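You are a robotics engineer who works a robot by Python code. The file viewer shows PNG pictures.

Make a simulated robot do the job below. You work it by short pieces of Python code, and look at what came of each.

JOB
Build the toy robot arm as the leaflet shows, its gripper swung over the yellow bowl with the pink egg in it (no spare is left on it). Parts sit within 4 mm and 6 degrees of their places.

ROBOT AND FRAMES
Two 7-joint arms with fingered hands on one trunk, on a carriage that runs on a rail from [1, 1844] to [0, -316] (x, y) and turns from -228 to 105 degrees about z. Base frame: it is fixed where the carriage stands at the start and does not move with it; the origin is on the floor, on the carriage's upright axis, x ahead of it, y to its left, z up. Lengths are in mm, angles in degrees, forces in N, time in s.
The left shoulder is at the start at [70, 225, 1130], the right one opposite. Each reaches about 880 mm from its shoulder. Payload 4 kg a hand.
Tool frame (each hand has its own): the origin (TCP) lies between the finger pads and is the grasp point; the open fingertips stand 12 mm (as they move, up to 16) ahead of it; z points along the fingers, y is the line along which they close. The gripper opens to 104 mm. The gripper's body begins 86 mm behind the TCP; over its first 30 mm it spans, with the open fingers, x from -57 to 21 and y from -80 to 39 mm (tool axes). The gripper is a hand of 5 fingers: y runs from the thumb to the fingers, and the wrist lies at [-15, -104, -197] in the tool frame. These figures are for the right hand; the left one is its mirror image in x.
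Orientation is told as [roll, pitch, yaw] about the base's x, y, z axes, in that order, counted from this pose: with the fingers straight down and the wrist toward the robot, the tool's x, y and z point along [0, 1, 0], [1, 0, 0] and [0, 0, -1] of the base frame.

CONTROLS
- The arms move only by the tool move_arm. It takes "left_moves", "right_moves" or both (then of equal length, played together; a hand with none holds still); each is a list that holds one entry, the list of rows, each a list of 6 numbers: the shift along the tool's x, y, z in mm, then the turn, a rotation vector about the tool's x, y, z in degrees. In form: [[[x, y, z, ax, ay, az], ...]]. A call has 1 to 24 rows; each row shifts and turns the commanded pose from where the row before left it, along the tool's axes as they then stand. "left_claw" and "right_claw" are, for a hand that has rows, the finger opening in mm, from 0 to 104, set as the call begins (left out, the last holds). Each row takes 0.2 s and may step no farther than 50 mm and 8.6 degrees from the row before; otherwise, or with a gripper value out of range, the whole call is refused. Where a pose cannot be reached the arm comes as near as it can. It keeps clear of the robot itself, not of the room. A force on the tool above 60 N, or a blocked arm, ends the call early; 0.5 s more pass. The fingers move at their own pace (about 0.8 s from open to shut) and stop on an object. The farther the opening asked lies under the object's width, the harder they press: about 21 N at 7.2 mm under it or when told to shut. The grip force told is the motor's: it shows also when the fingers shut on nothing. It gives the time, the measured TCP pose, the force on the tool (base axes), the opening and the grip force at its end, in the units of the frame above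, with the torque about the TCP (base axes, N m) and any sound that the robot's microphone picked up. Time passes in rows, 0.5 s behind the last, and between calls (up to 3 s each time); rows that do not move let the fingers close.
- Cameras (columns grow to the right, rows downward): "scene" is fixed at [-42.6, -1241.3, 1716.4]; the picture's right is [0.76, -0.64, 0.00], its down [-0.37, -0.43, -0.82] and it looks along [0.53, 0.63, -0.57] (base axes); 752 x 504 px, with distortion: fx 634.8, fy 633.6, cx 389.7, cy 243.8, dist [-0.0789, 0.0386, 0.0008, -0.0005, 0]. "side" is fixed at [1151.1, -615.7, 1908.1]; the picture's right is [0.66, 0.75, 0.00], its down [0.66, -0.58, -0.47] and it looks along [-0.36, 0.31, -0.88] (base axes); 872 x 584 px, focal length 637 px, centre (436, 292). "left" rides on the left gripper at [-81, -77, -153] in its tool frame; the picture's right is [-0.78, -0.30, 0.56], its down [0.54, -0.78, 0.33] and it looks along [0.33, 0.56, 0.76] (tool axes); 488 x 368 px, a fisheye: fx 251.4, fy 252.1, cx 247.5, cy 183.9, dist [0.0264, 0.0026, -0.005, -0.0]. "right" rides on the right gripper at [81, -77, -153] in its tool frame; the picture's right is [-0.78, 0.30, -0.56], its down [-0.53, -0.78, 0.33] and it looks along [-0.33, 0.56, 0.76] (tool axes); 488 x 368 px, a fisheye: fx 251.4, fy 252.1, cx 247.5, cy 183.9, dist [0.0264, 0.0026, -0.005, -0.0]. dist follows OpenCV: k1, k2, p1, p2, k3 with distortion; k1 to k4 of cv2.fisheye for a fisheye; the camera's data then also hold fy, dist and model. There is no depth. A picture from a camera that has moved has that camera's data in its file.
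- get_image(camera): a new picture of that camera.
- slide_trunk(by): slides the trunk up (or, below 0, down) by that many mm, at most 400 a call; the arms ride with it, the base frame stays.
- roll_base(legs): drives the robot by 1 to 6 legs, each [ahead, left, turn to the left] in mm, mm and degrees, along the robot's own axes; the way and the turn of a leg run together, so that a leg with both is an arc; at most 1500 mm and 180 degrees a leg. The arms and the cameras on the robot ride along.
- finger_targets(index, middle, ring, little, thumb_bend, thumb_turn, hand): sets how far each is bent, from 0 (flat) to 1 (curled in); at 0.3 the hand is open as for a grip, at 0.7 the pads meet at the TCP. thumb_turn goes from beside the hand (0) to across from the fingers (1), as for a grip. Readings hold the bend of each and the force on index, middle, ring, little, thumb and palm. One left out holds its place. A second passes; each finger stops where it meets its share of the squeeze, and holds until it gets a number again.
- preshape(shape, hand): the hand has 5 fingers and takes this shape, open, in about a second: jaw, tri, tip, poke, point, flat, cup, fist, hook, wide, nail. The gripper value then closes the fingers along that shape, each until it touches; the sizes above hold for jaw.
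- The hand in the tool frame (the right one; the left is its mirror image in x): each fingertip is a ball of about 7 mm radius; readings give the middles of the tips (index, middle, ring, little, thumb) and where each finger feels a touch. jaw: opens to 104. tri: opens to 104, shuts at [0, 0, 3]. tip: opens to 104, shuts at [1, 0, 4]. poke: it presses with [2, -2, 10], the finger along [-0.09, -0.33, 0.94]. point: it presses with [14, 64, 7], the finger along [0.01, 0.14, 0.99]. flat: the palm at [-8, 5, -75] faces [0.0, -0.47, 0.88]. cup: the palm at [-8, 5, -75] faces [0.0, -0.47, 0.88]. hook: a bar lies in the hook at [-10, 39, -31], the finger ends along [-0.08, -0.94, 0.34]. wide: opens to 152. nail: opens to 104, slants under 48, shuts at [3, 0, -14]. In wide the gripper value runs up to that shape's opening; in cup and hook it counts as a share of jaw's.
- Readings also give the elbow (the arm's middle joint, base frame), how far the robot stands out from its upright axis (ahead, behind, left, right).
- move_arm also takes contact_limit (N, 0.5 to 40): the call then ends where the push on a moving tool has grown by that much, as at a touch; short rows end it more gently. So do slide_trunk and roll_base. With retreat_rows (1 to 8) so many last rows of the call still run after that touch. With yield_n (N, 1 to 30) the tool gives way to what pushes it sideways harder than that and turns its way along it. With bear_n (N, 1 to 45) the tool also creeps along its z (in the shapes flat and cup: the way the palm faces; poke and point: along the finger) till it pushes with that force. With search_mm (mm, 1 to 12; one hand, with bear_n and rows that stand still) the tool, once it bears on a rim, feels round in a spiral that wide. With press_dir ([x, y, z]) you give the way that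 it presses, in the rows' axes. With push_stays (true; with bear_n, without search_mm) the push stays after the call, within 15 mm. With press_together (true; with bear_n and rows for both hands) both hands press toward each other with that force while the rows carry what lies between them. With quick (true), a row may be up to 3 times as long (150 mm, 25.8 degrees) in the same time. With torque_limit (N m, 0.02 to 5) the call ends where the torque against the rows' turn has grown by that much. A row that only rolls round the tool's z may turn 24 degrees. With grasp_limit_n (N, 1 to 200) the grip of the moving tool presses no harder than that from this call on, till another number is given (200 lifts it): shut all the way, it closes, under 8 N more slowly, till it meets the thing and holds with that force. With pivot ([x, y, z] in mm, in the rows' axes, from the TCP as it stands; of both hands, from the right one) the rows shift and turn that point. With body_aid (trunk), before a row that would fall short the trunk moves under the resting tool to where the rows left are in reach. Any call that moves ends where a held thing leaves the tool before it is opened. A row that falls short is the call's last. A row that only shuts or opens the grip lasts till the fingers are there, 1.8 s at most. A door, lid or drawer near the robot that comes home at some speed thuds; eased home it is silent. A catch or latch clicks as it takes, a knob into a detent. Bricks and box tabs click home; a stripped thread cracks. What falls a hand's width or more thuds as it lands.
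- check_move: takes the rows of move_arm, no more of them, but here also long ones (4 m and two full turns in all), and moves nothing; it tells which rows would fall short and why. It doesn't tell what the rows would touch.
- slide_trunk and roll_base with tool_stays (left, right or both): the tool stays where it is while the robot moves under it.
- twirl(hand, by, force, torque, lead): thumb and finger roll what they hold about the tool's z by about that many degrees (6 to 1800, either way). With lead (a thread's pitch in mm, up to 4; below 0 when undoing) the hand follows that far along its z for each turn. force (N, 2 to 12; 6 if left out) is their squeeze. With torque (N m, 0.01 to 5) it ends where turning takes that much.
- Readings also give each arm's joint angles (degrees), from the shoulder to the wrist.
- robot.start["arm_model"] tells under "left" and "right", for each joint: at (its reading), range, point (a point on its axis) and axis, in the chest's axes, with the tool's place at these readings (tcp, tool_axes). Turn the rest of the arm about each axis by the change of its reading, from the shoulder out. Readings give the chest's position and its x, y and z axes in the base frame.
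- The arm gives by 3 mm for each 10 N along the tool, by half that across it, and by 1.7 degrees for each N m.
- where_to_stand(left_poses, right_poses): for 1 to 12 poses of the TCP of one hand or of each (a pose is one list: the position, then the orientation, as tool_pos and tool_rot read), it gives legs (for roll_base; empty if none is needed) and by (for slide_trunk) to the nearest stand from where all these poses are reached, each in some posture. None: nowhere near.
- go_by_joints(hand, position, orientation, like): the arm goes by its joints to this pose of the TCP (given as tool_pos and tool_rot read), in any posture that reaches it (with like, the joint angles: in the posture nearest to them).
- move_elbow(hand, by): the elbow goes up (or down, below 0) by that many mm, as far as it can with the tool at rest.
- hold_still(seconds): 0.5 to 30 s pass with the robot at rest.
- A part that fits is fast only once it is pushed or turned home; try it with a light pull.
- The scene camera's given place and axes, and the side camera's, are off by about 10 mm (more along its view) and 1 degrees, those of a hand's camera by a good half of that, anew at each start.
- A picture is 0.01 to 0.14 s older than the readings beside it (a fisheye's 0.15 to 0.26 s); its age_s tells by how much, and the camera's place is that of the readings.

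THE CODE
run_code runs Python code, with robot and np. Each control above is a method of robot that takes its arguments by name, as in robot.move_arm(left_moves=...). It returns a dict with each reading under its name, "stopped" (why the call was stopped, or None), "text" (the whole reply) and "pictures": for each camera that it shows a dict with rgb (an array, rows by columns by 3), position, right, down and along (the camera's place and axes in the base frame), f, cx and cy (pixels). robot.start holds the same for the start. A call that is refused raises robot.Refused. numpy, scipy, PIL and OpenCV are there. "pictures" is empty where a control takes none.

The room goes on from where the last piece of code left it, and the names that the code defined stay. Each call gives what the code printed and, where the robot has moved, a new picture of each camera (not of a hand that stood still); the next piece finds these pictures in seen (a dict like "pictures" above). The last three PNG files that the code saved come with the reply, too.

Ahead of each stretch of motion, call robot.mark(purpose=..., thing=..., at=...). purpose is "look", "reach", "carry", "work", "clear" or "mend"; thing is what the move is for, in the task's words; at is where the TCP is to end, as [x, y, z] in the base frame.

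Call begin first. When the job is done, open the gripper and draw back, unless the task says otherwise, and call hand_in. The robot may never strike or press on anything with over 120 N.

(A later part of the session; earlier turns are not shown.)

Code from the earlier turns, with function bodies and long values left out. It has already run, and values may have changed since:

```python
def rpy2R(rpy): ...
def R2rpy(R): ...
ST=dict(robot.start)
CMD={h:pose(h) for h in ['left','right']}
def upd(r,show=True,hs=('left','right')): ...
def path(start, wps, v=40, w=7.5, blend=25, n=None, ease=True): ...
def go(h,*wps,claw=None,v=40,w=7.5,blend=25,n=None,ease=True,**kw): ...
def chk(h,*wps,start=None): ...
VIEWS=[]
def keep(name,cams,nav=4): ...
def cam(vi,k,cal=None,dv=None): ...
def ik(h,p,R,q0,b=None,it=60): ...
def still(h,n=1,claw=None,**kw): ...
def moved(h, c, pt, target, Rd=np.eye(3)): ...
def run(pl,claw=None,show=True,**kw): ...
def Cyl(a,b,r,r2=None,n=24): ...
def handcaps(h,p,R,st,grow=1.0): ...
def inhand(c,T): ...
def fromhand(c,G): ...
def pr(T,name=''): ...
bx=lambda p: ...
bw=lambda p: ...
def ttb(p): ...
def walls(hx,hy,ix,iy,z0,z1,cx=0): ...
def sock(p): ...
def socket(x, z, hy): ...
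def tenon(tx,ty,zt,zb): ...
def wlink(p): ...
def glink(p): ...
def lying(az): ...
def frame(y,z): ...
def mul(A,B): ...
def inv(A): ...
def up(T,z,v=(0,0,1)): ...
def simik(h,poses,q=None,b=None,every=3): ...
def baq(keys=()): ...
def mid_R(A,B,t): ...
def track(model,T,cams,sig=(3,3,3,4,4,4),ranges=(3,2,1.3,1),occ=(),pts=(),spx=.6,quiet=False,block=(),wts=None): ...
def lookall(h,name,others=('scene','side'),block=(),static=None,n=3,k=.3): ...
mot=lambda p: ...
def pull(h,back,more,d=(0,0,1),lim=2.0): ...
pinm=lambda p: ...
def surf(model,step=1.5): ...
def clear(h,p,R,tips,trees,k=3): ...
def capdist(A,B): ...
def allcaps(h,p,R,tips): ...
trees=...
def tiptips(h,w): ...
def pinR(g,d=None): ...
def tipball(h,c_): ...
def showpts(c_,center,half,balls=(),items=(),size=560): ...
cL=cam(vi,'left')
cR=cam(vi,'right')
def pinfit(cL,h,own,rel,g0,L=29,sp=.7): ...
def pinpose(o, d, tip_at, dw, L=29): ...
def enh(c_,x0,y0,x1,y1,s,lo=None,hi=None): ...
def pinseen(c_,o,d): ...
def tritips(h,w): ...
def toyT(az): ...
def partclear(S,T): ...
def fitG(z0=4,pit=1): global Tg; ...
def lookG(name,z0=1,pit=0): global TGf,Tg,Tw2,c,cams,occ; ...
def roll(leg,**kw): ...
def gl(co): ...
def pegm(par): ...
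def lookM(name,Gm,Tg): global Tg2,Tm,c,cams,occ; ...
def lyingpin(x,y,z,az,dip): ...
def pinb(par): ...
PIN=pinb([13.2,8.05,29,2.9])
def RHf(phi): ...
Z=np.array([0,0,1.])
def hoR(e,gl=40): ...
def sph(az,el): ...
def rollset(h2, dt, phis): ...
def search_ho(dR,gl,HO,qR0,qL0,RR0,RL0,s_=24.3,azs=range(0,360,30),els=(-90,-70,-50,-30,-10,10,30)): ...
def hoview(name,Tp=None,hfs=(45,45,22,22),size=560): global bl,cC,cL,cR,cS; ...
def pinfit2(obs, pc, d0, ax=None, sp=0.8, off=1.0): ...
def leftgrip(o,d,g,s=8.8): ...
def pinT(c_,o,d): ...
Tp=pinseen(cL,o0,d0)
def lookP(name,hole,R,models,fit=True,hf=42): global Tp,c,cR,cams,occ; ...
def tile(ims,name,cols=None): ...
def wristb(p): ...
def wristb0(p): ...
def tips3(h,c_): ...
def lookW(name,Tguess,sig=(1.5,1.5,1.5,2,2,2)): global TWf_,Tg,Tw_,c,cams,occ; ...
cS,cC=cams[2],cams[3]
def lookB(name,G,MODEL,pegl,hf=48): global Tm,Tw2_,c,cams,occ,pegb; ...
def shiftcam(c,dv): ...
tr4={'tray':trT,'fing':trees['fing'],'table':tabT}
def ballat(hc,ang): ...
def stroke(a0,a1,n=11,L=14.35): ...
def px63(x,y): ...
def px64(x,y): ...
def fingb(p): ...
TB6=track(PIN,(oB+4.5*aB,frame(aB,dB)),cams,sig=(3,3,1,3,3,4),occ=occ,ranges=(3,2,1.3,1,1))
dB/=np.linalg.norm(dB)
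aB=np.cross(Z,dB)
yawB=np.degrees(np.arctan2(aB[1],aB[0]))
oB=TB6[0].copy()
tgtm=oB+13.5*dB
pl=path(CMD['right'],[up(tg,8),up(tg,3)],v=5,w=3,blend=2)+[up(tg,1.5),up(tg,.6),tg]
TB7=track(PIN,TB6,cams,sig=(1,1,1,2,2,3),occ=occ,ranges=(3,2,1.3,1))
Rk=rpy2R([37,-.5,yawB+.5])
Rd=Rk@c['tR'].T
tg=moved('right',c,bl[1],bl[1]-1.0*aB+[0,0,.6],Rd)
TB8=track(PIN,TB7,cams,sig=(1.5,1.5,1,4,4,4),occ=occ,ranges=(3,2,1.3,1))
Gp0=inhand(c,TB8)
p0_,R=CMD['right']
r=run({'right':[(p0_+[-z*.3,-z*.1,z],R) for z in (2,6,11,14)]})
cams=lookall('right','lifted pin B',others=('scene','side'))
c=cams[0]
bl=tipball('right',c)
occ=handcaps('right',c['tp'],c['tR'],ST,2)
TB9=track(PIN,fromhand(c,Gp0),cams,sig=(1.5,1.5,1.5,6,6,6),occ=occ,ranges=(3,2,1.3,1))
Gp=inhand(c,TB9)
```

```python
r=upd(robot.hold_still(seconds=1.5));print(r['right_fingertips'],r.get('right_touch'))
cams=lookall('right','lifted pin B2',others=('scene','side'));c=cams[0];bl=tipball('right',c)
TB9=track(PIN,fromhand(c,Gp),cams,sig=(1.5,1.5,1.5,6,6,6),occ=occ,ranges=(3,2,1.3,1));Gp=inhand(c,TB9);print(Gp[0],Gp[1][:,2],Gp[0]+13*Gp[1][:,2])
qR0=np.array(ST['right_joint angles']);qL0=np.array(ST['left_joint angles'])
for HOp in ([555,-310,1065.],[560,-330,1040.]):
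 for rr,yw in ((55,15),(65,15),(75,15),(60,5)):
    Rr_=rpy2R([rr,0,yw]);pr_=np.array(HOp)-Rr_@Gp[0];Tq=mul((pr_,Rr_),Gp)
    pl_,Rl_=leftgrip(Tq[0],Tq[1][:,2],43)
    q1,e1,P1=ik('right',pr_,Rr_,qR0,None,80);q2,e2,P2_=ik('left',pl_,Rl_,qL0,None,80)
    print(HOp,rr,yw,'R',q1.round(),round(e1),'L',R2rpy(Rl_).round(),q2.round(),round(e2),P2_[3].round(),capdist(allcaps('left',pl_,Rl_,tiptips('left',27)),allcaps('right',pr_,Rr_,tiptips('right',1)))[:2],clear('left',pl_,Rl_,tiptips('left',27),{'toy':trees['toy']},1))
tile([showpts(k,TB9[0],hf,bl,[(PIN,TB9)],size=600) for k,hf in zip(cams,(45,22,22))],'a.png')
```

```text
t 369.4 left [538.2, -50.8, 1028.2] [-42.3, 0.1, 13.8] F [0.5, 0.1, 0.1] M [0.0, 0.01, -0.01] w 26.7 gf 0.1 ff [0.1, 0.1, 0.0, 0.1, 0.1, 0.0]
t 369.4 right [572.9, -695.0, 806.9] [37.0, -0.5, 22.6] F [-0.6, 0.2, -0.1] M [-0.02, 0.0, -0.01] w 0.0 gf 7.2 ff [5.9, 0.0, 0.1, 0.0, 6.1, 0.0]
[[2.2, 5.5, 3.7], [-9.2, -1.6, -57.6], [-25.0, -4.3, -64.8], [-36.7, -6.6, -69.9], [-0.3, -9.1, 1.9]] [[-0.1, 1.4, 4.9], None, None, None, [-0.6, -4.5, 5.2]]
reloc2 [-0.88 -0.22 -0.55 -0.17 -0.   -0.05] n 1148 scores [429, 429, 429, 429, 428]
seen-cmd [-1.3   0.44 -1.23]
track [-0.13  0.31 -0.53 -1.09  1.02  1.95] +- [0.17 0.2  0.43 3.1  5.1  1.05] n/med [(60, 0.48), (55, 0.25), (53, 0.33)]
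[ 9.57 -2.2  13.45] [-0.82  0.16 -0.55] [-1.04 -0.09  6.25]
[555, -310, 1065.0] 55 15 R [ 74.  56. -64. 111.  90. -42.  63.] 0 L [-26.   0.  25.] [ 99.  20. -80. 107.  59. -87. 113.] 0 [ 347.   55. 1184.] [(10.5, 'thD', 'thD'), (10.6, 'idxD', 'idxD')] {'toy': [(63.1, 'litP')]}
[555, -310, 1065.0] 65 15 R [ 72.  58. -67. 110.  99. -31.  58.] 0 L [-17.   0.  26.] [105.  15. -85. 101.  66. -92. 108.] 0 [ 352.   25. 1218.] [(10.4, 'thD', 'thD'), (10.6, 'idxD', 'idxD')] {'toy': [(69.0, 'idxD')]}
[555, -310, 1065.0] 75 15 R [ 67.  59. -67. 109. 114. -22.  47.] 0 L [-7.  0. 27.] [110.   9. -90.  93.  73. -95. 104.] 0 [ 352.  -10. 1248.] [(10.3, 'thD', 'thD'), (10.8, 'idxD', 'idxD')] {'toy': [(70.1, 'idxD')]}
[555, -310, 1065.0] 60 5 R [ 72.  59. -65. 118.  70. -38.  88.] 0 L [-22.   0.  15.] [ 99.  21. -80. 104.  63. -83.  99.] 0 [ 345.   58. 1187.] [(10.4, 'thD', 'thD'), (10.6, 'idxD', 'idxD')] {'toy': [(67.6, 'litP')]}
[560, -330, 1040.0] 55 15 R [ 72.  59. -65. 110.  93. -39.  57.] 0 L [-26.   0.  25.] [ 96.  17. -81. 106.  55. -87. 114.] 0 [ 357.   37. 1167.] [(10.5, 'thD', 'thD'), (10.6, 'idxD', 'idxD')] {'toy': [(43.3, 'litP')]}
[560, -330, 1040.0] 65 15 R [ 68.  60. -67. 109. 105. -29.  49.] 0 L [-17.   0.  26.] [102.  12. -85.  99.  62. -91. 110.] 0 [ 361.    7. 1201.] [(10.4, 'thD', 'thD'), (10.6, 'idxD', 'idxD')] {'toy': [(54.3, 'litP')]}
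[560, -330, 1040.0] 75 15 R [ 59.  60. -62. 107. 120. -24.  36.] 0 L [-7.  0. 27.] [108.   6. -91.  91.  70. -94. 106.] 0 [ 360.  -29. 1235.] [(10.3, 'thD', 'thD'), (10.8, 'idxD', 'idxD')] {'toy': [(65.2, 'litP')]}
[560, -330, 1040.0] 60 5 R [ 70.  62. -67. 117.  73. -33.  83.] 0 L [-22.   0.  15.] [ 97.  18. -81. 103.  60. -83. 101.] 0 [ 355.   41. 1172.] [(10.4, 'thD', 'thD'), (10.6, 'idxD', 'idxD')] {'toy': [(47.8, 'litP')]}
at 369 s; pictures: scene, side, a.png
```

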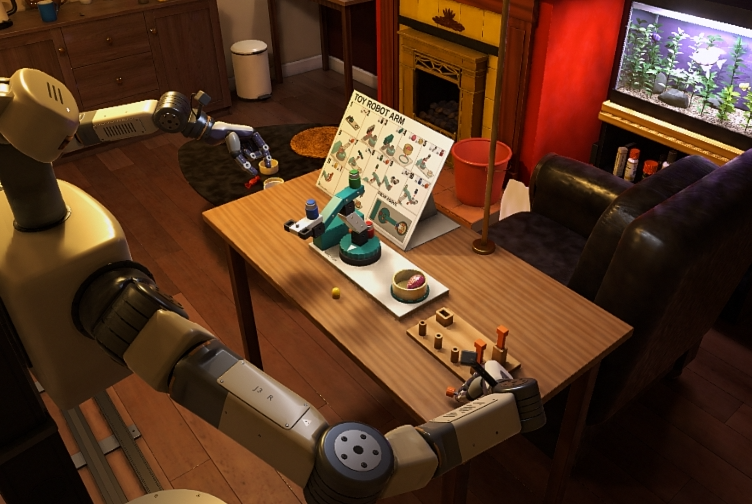

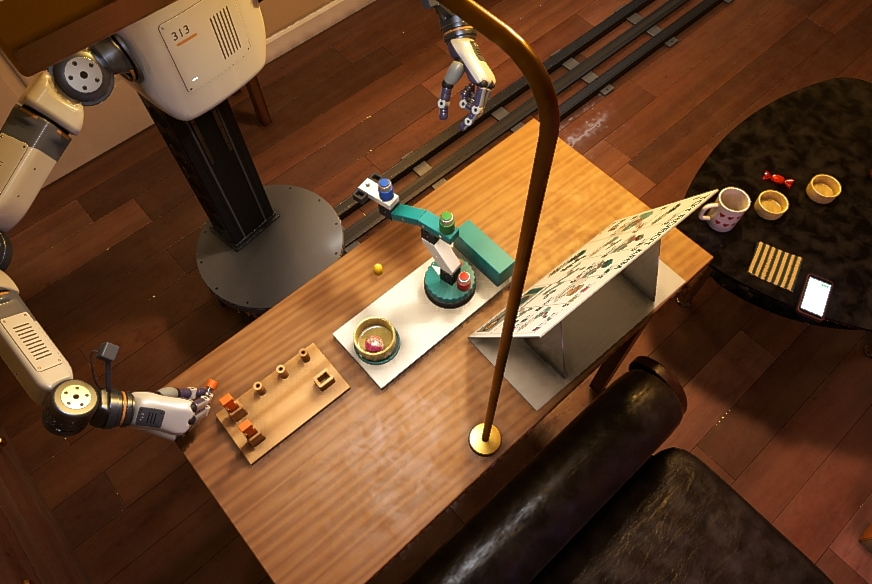

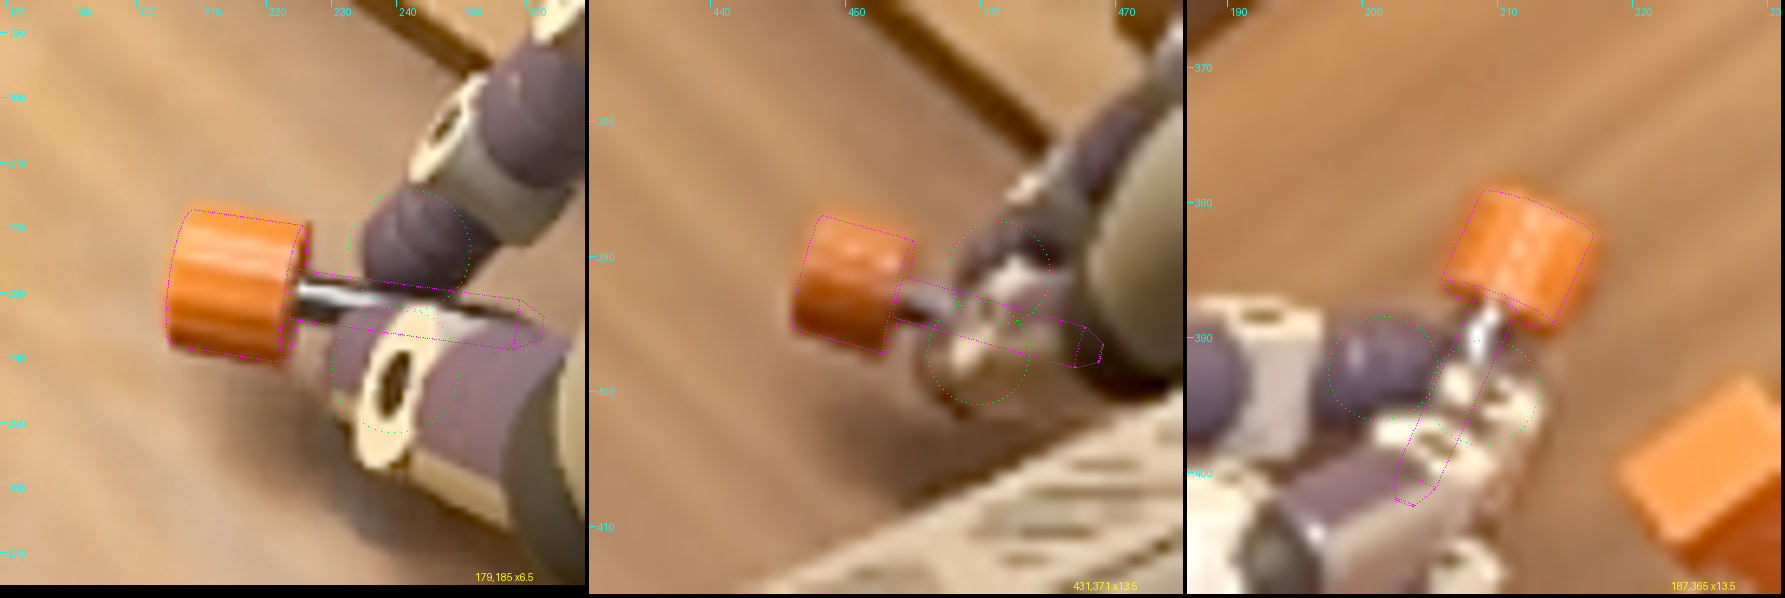

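```python
dg=np.array([-.83,.12,-.545]);dg/=np.linalg.norm(dg)
Gp=(np.array([9.7,-2.,12.6]),frame(np.array([0,1,0.])-dg[1]*dg,dg))
HO=np.array([556,-305,1058.]);Rr_=rpy2R([52,0,8]);pr_=HO-Rr_@Gp[0];Tq=mul((pr_,Rr_),Gp)
pl_,Rl_=leftgrip(Tq[0],Tq[1][:,2],43);print(R2rpy(Rl_),pl_)
preL=(pl_-20*Rl_[:,2],Rl_)
p0_,R=CMD['right']
wR=[(p0_+[-22,0,45],R),(np.array([553,-560,950.]),mid_R(R,Rr_,.4)),(pr_+[0,-25,-8],Rr_),(pr_,Rr_)]
wL=[(np.array([545,-150,1078.]),mid_R(CMD['left'][1],Rl_,.5)),preL]
PRr=path(CMD['right'],wR,v=34,blend=25);PLl=path(CMD['left'],wL,n=len(PRr),blend=25)
print(len(PRr),chk('right',*PRr)[:40],chk('left',*PLl)[:40])
tr6={'toy':trees['toy'],'fing':tr4['fing']}
print(min(clear('right',p,R_,tiptips('right',1),tr6,1)[k][0] for p,R_ in PRr for k in tr6),min(clear('left',p,R_,tiptips('left',30),tr6,1)['toy'][0] for p,R_ in PLl))
simik('right',PRr,every=4);simik('left',PLl,every=5)
```

```text
[-28.43   0.    15.27] [ 553.01 -295.19 1064.32]
16 every row is in reach
right fingertips a every row is in reach
left fingertips at
(28.9, 'idxP') (54.8, 'idxD')
[ 564. -696.  824.] [ 29.  74. -39.  73. 131. -59. -30.] e 0 elbow [ 205. -842. 1045.] wrist [ 516. -858.  971.]
[ 552. -617.  909.] [ 22.  79. -26.  94. 124. -52.  -6.] e 0 elbow [ 185. -854. 1069.] wrist [ 497. -784. 1047.]
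[ 555. -508.  974.] [ 36.  73. -32. 108. 105. -48.  27.] e 0 elbow [ 216. -840. 1054.] wrist [ 490. -680. 1101.]
[ 559. -392. 1029.] [ 51.  59. -40. 115.  82. -52.  60.] e 0 elbow [ 287. -795. 1028.] wrist [ 483. -568. 1143.]
[ 560. -320. 1058.] [ 59.  48. -44. 116.  70. -58.  75.] e 0 elbow [ 338. -746. 1023.] wrist [ 480. -498. 1168.]
[ 540.  -59. 1034.] [ 80.  67. -71. 114.  78. -48.  72.] e 0 elbow [ 149.  238. 1113.] wrist [ 405.   54. 1171.]
[ 544. -134. 1070.] [ 88.  54. -71. 116.  70. -63.  85.] e 0 elbow [ 219.  206. 1130.] wrist [ 411.  -34. 1220.]
[ 548. -214. 1080.] [ 93.  40. -75. 114.  65. -72.  95.] e 0 elbow [ 285.  152. 1153.] wrist [ 417. -127. 1239.]
[ 551. -286. 1082.] [ 99.  27. -80. 109.  63. -77. 102.] e 0 elbow [ 329.   90. 1183.] wrist [ 422. -210. 1248.]
at 369 s; pictures: scene, side
```

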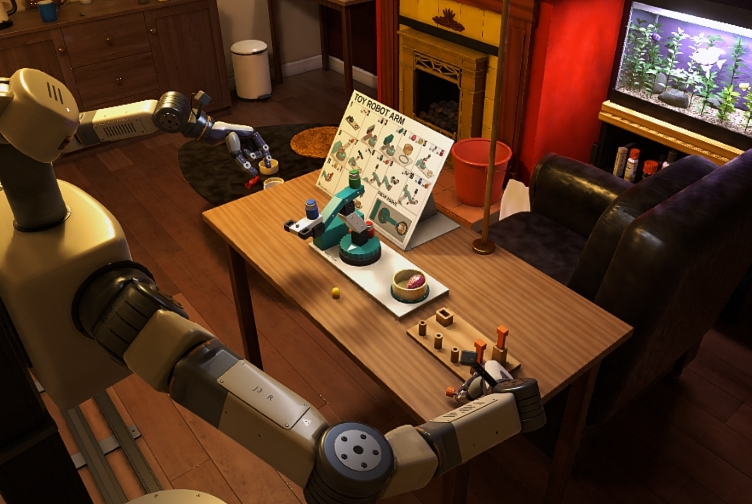

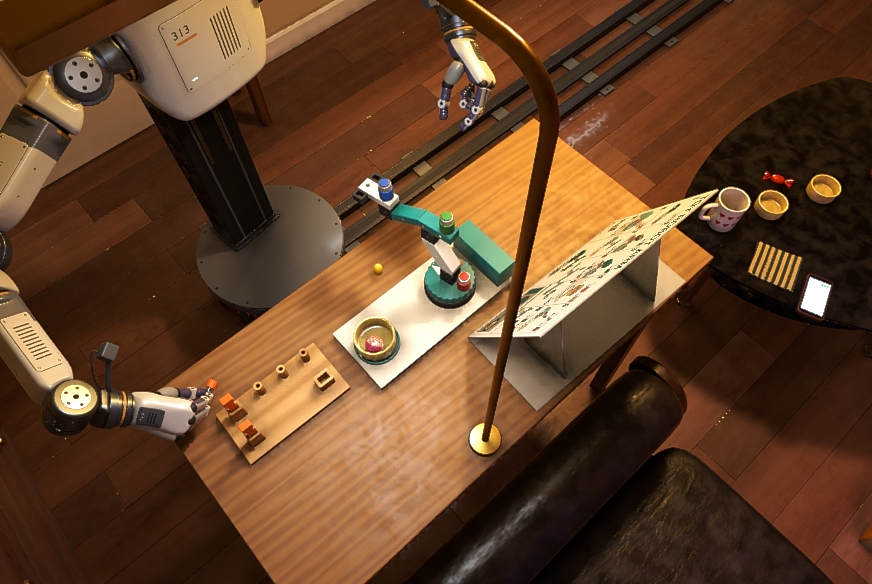

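```python
robot.mark(purpose='carry',thing='pin',at=list(map(float,pr_)))
r=run({'right':PRr,'left':PLl},{'left':30})
print(r['right_fingertips'],r.get('right_touch'))
def holook(name,G,hh='right'):
    global cL,cR,cS,cC,bl,Tp,occ
    keep(name,['left','right','side','scene']);vi=len(VIEWS)-1
    cL,cR,cS,cC=[cam(vi,k) for k in('left','right','side','scene')];bl=np.r_[tipball('left',cL),tipball('right',cR)]
    Tp=fromhand(cR if hh=='right' else cL,G)
    tile([showpts(k,Tp[0],hf,bl,[(PIN,Tp)],size=640) for k,hf in zip((cL,cR,cS,cC),(45,45,22,22))],'a.png',2)
holook('ho B0',Gp)
```

```text
t 373.0 right [559.1, -318.2, 1056.5] [52.0, 0.1, 7.8] F [-0.2, -1.1, -0.3] M [-0.01, 0.0, 0.01] w 0.0 gf 7.6 ff [6.2, 0.0, 0.0, 0.1, 6.3, 0.1]
t 373.0 left [549.6, -286.5, 1080.1] [-28.6, 0.1, 15.1] F [0.2, -0.7, -0.1] M [0.02, -0.02, 0.0] w 28.4 gf 0.0 ff [0.0, 0.0, 0.1, 0.0, 0.0, 0.0]
[[2.2, 5.5, 3.7], [-9.2, -1.6, -57.6], [-24.9, -3.8, -65.4], [-36.7, -6.6, -69.9], [1.9, -8.4, 2.5]] [[-0.4, 2.2, 5.6], None, None, None, [-0.2, -2.9, 5.1]]
at 373 s; pictures: scene, right, left, side, a.png
```

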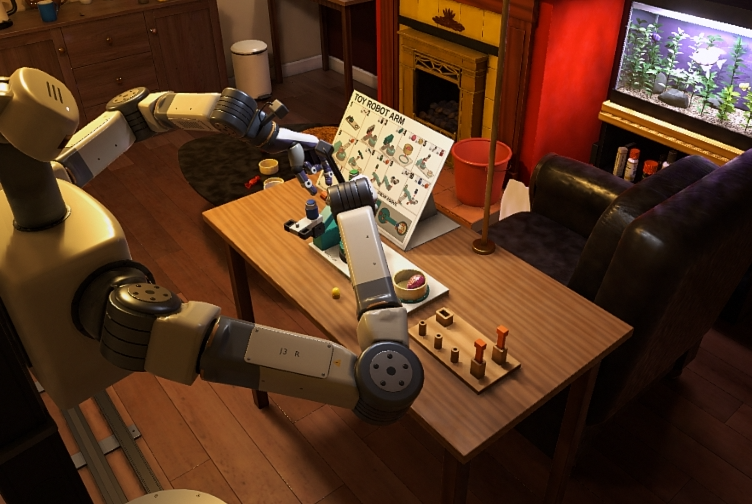

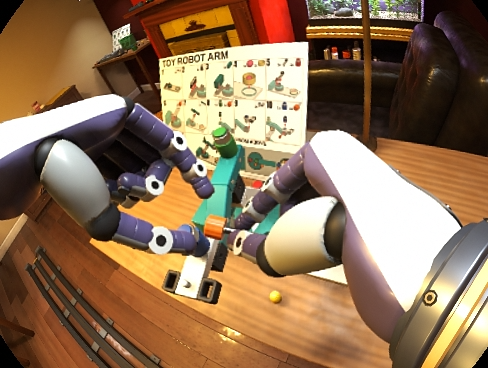

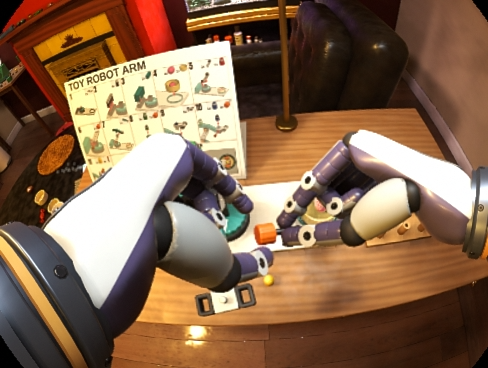

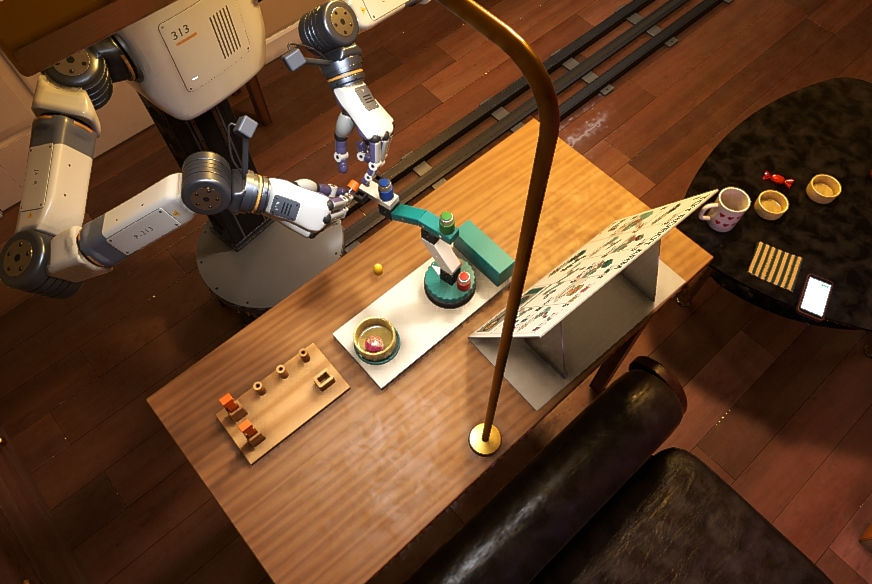

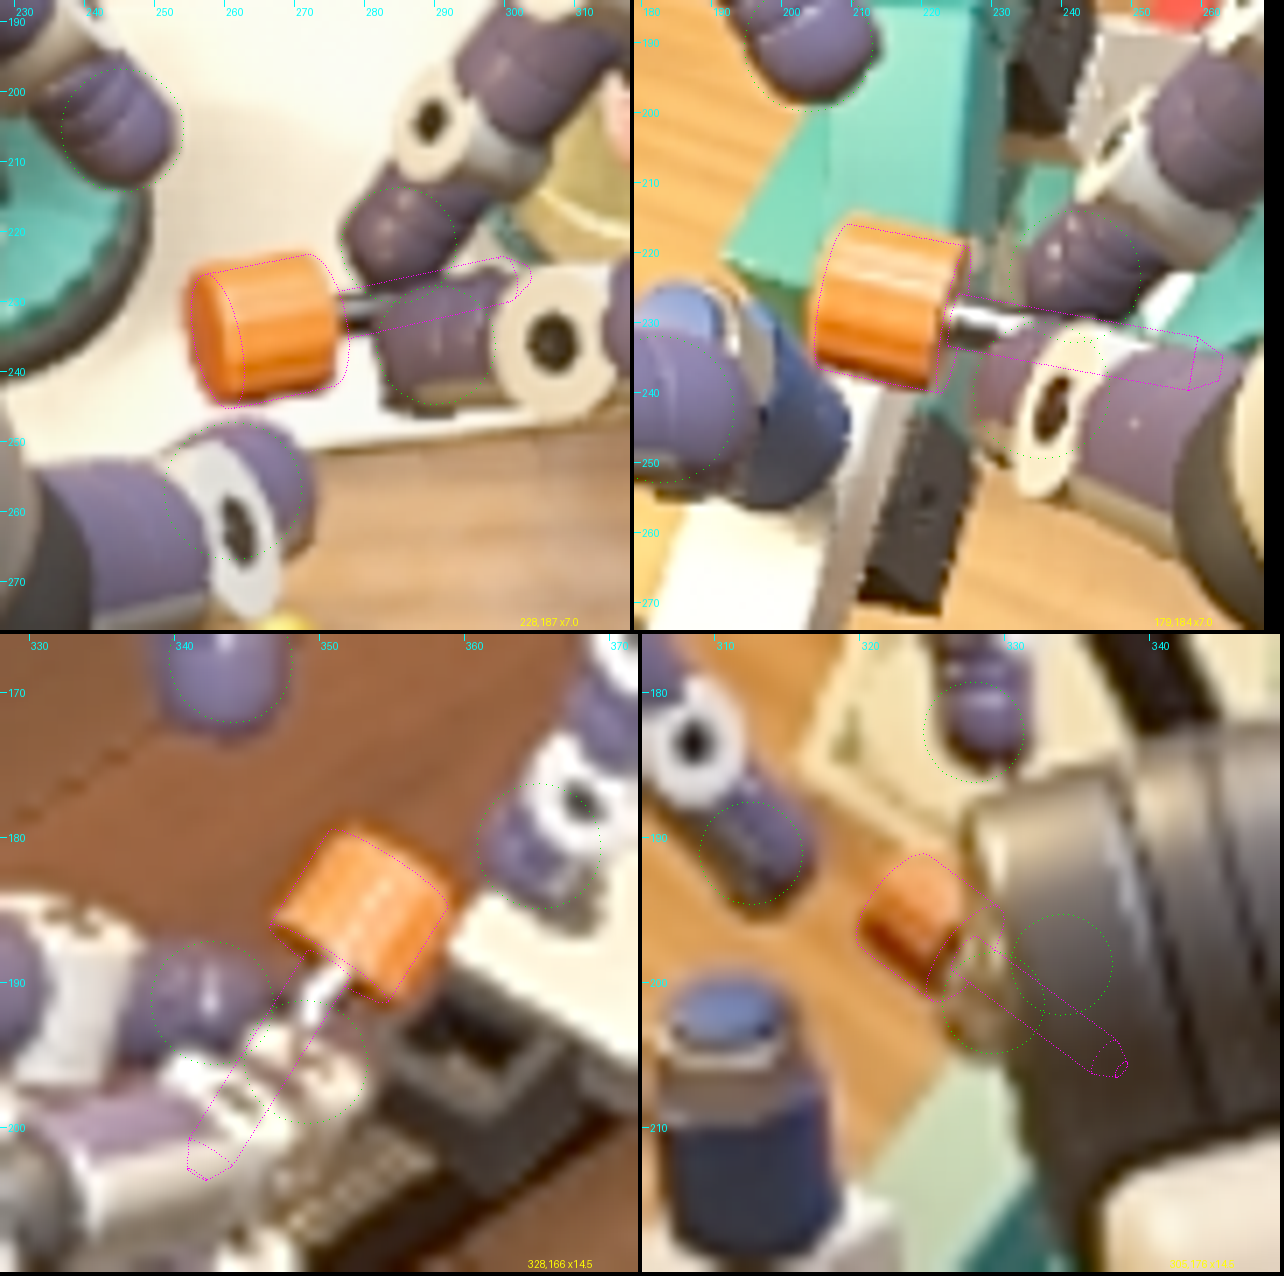

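```python
occ=handcaps('right',cR['tp'],cR['tR'],ST,1)+handcaps('left',cL['tp'],cL['tR'],ST,1)
PINb=[Cyl((0,0,-13.4),(0,0,0),8.5)]+PIN[1:]
TpL=track(PINb,Tp,[cL,cR,cS],sig=(1,1,1,3,3,3),occ=occ,ranges=(2,1.3,1));pr(TpL);print(TpL[1][:,2],Tp[1][:,2])
dW=TpL[1][:,2]+Tp[1][:,2];dW/=np.linalg.norm(dW)
pl_,Rl_=leftgrip(TpL[0],dW,43,s=8.3)
Rd=Rl_@cL['tR'].T
tg=moved('left',cL,cL['tp'],pl_,Rd);print(tg[0]-CMD['left'][0])
robot.mark(purpose='reach',thing='pin',at=list(map(float,tg[0])))
r=go('left',tg,v=6,contact_limit=2,claw=25)
holook('ho B1',Gp)
TpL=track(PINb,TpL,[cL,cR,cS],sig=(1,1,1,2,2,2),occ=handcaps('right',cR['tp'],cR['tR'],ST,1)+handcaps('left',cL['tp'],cL['tR'],ST,1),ranges=(2,1.3,1))
yv_=Rl_[:,1];uv_=np.cross(dW,yv_);uv_*=np.sign(uv_[2])
print('left balls rel pin (along, across, up)',(bl[:2]-TpL[0])@np.c_[dW,yv_,uv_],ST['left_fingertips'])
tile([showpts(k,TpL[0],hf,bl,[(PINb,TpL)],size=640) for k,hf in zip((cL,cR,cS,cC),(45,45,22,22))],'a.png',2)
```

```text
track [ 0.39  0.89 -0.28 -1.77  0.16 -1.46] +- [0.11 0.09 0.19 0.91 2.68 1.07] n/med [(66, 0.29), (62, 0.38), (59, 0.46)]
 [ 555.93 -302.17 1056.5 ] [174.54  73.09  97.81]
[ 0.22 -0.93 -0.29] [ 0.25 -0.92 -0.32]
[  2.62  -6.72 -18.29]
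t 374.3 left [553.0, -292.1, 1064.3] [-29.2, 0.0, 14.2] F [0.5, 0.2, 0.4] M [0.01, -0.02, 0.01] w 25.4 gf 0.1 ff [0.1, 0.0, 0.1, 0.1, 0.1, 0.0]
track [ 0.35 -0.16 -0.11  2.62  0.7   0.8 ] +- [0.11 0.09 0.19 0.7  1.83 0.77] n/med [(64, 0.25), (53, 0.5), (58, 0.38)]
left balls rel pin (along, across, up) [[ -7.58  20.82   2.97]
 [ -9.3  -19.67   2.88]] [[-1.6, 21.0, 4.4], [9.2, -3.9, -47.7], [24.8, -6.5, -54.7], [35.8, -7.9, -61.7], [-0.4, -19.5, 3.3]]
at 374 s; pictures: scene, left, side, a.png
```

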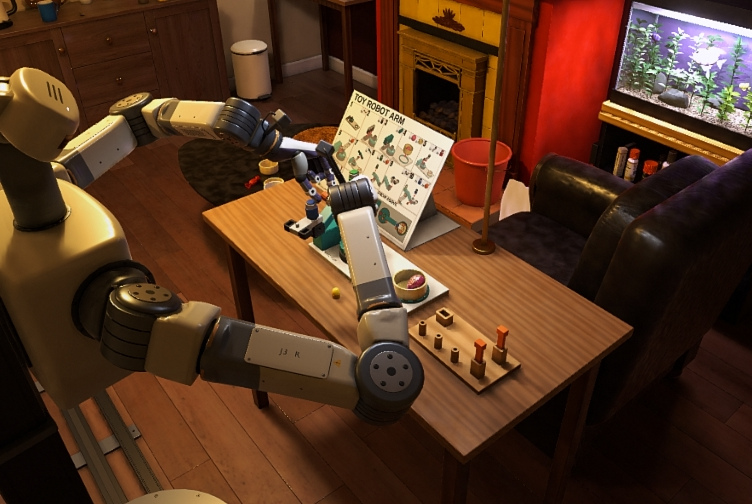

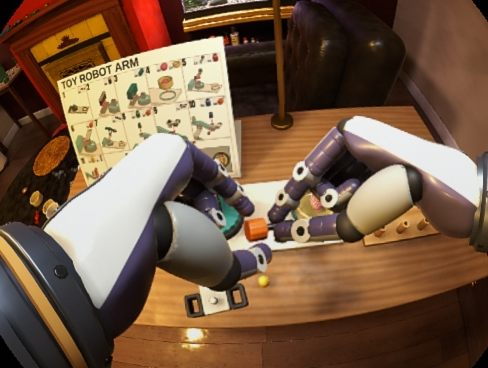

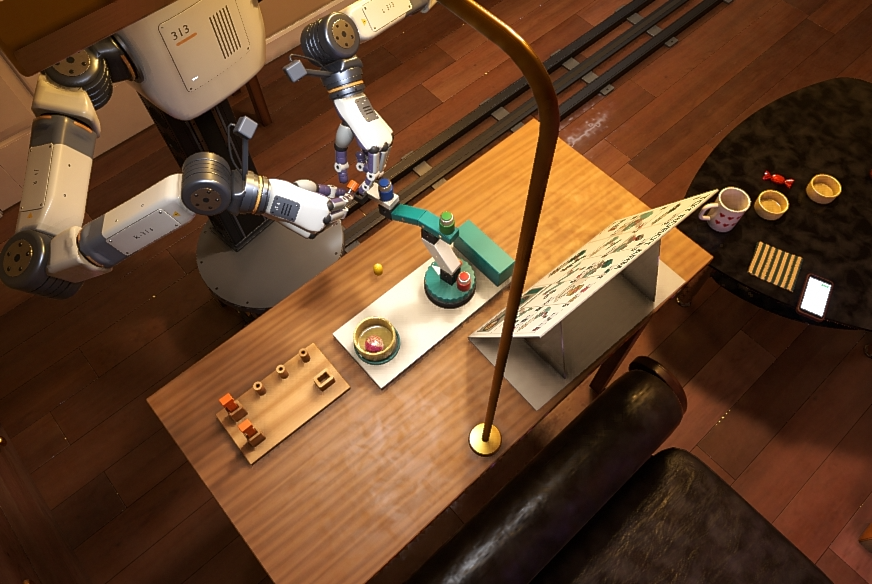

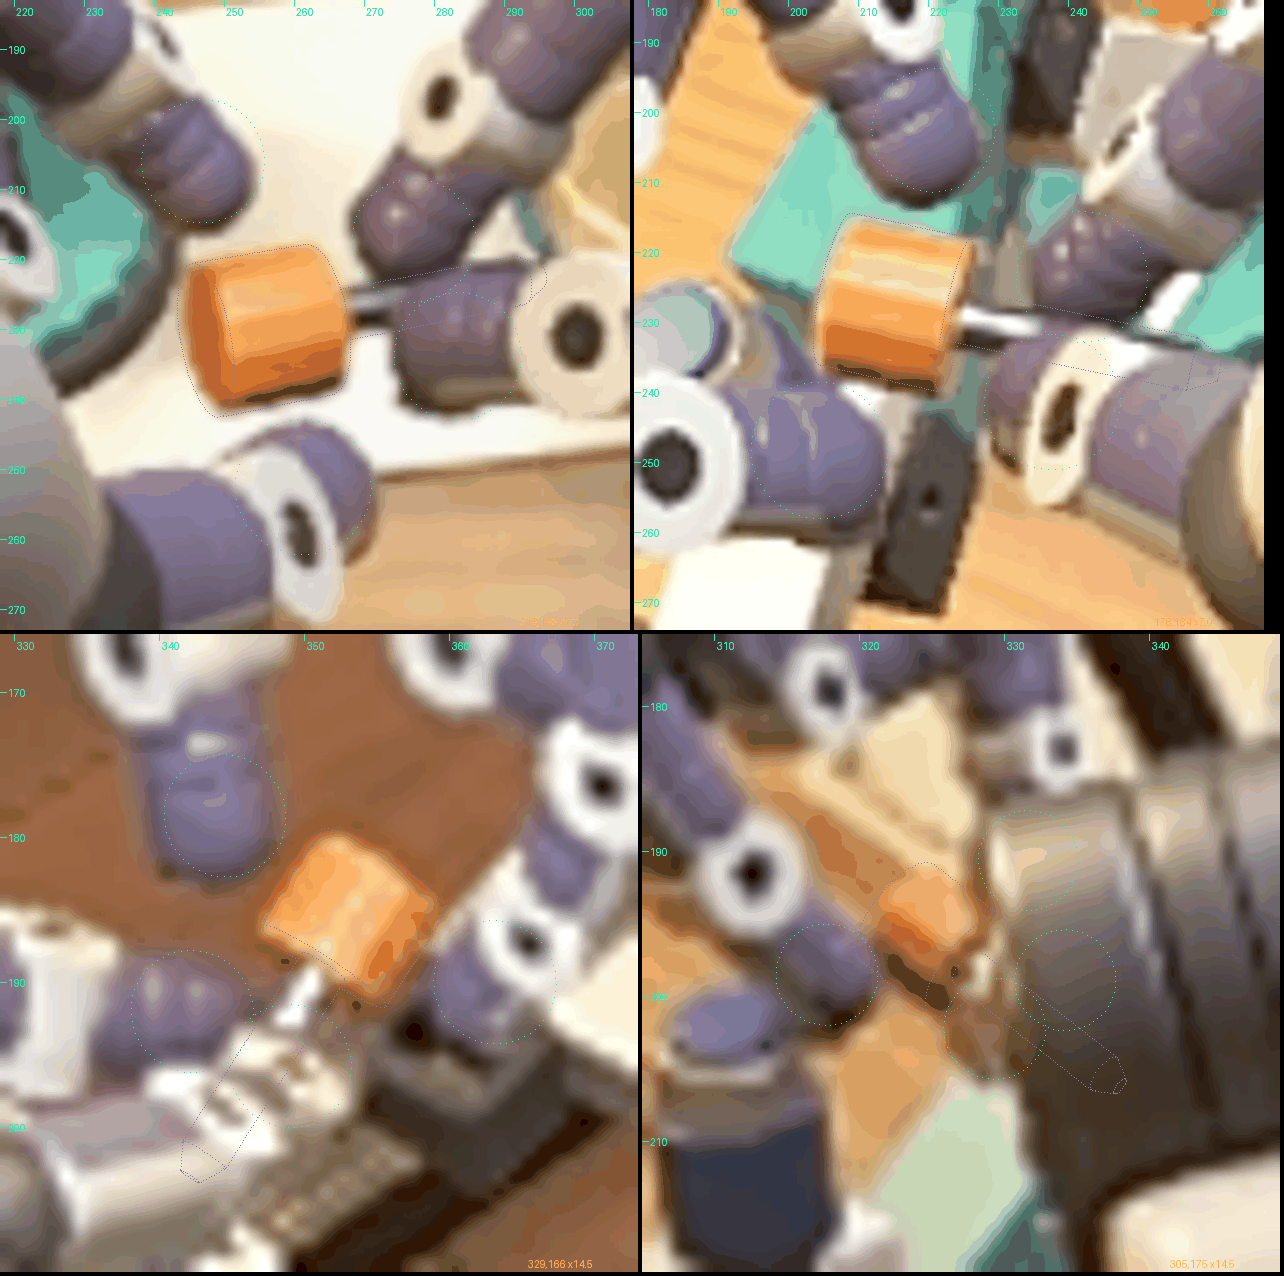

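```python
p0_,R=CMD['left']
tg=(p0_-2.8*uv_+.5*dW-.5*yv_,R)
run({'left':[((p0_+tg[0])/2,R),tg]},show=False)
r=still('left',2,claw=0,grasp_limit_n=16);print(r['left_fingertips'],r.get('left_touch'),r['right_finger forces'])
holook('ho B2',Gp)
TpL=track(PINb,TpL,[cL,cR,cS],sig=(1,1,1,3,3,3),occ=handcaps('right',cR['tp'],cR['tR'],ST,1)+handcaps('left',cL['tp'],cL['tR'],ST,1),ranges=(2,1.3,1))
print('left balls rel pin (along, across, up)',(bl[:2]-TpL[0])@np.c_[dW,yv_,uv_],TpL[1][:,2])
tile([showpts(k,TpL[0],hf,bl,[(PINb,TpL)],size=640) for k,hf in zip((cL,cR,cS),(45,45,22))],'a.png')
```

```text
t 376.7 left [551.7, -292.6, 1061.5] [-29.3, 0.1, 14.4] F [1.0, -0.3, -0.5] M [0.01, -0.02, 0.0] w 14.4 gf 15.8 ff [15.0, 0.0, 0.0, 0.0, 13.8, 0.0]
[[-1.4, 13.1, 5.4], [7.6, -2.4, -55.0], [24.5, -7.1, -63.0], [35.8, -6.5, -67.5], [-0.2, -14.0, 1.4]] [[-0.5, 9.0, 4.7], None, None, None, [-0.1, -9.3, 2.3]] [5.2, 0.0, 0.0, 0.1, 6.8, 0.0]
track [ 0.2   0.24 -0.24  4.16  0.88  0.71] +- [0.16 0.13 0.26 0.98 2.67 1.25] n/med [(35, 0.36), (42, 0.4), (42, 0.25)]
left balls rel pin (along, across, up) [[ -6.57  11.44  -0.75]
 [-10.33 -15.65   1.15]] [ 0.24 -0.88 -0.4 ]
at 377 s; pictures: scene, left, side, a.png
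```

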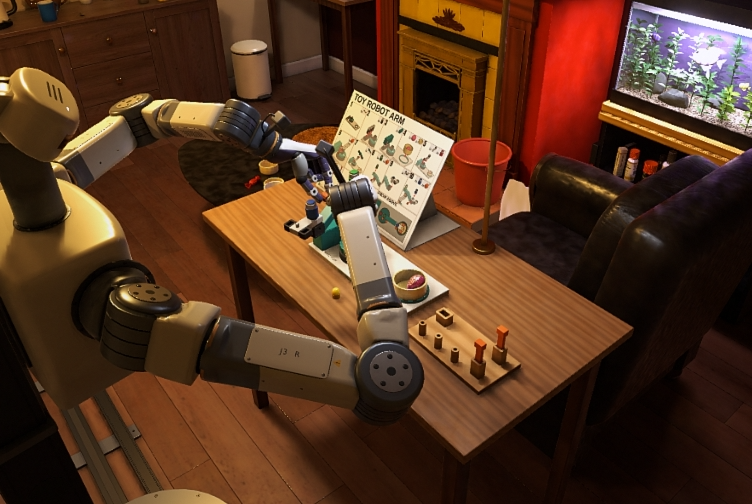

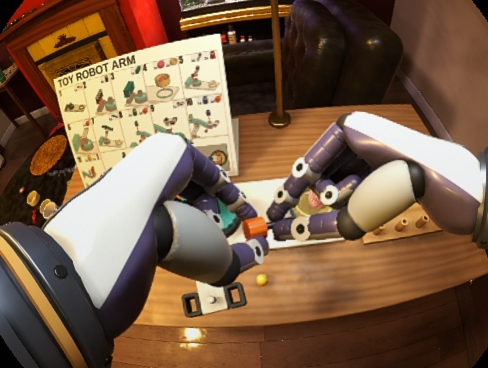

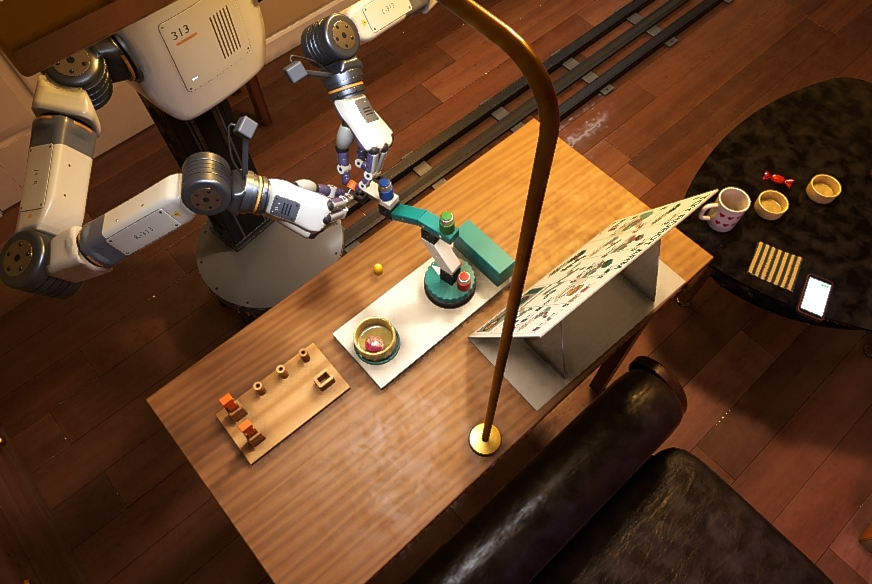

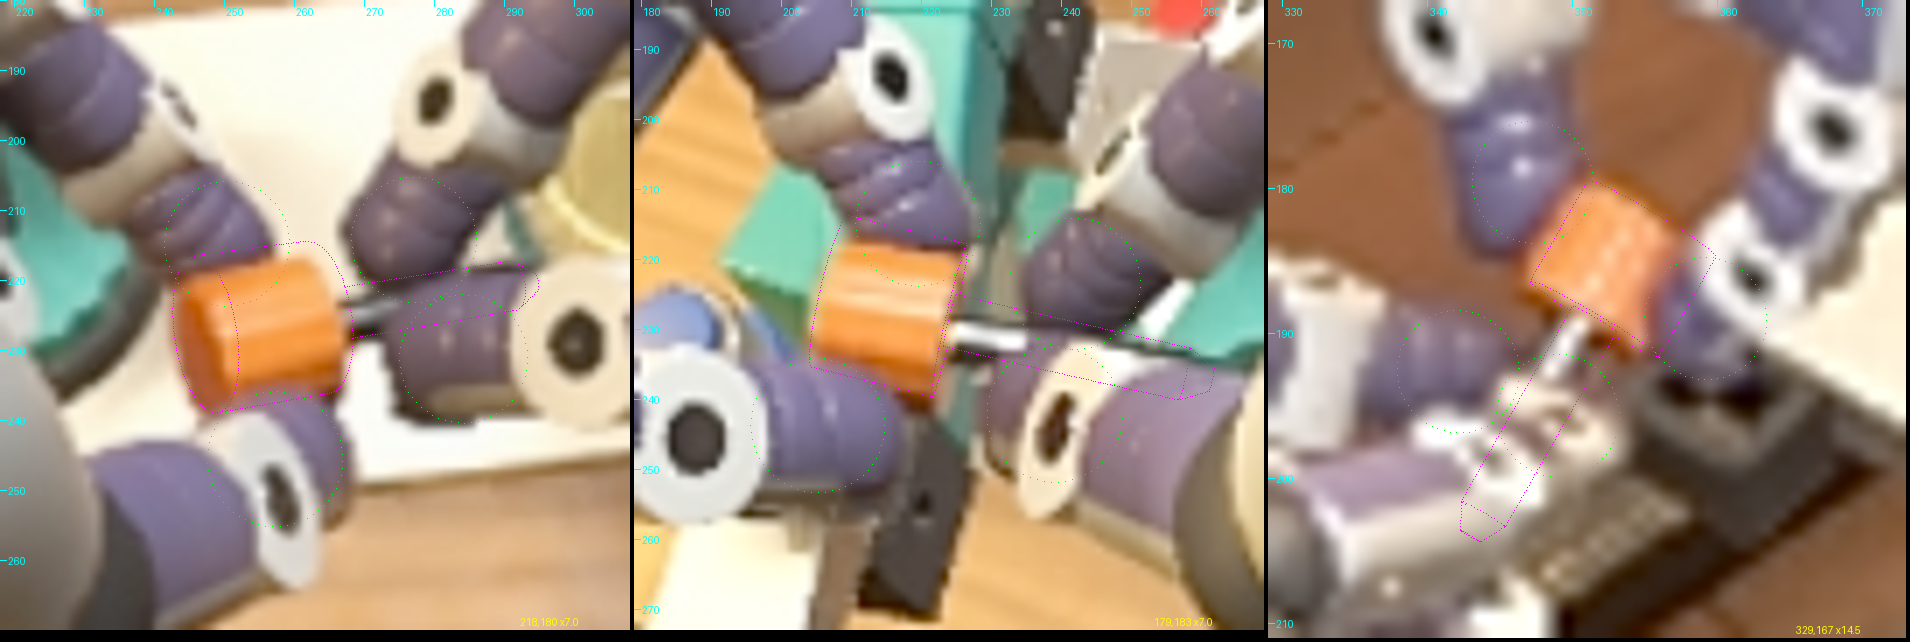

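```python
p0_,R=CMD['right']
tb_=(p0_-26*R[:,2]+[0,-6,-22],R)
robot.mark(purpose='clear',thing='pin',at=list(map(float,tb_[0])))
run({'right':[(p0_,R)]*2+path((p0_,R),[(p0_-14*R[:,2]-[0,0,8],R),tb_],v=14,blend=5)},{'right':20})
GpL=inhand(cL,TpL)
holook('ho B3',GpL,'left');print(ST['left_fingertips'],ST.get('left_touch'),ST['left_finger forces'])
occ=handcaps('right',cR['tp'],cR['tR'],ST,1)+handcaps('left',cL['tp'],cL['tR'],ST,1)
TpL=track(PINb,Tp,[cL,cR,cS,cC],sig=(1.5,1.5,1.5,5,5,5),occ=occ,ranges=(4,3,2,1.3,1));GpL=inhand(cL,TpL);print(GpL[0],GpL[1][:,2])
tile([showpts(k,TpL[0]+8*TpL[1][:,2],hf,bl,[(PINb,TpL)],size=640) for k,hf in zip((cL,cR,cS,cC),(40,40,22,22))],'a.png',2)
```

```text
t 379.0 right [561.9, -345.8, 1051.2] [52.0, 0.0, 7.9] F [0.4, 0.0, 0.1] M [0.01, -0.01, 0.04] w 20.3 gf 0.0 ff [0.1, 0.0, 0.0, 0.1, 0.0, 0.0]
[[-0.9, 12.1, 4.2], [8.8, -1.6, -58.0], [24.8, -5.0, -64.5], [37.1, -4.5, -70.6], [-0.2, -14.0, 1.4]] [[-0.8, 8.3, 3.8], None, None, None, [0.2, -9.0, 1.8]] [14.2, 0.0, 0.0, 0.1, 14.2, 0.0]
track [-1.09  0.24 -2.15 -5.35 -0.62  0.79] +- [0.12 0.09 0.17 1.26 4.24 1.72] n/med [(79, 0.33), (106, 0.3), (87, 0.45), (47, 0.34)]
[-4.94  0.67 11.34] [-0.67  0.02  0.74]
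at 379 s; pictures: scene, right, side, a.png
```

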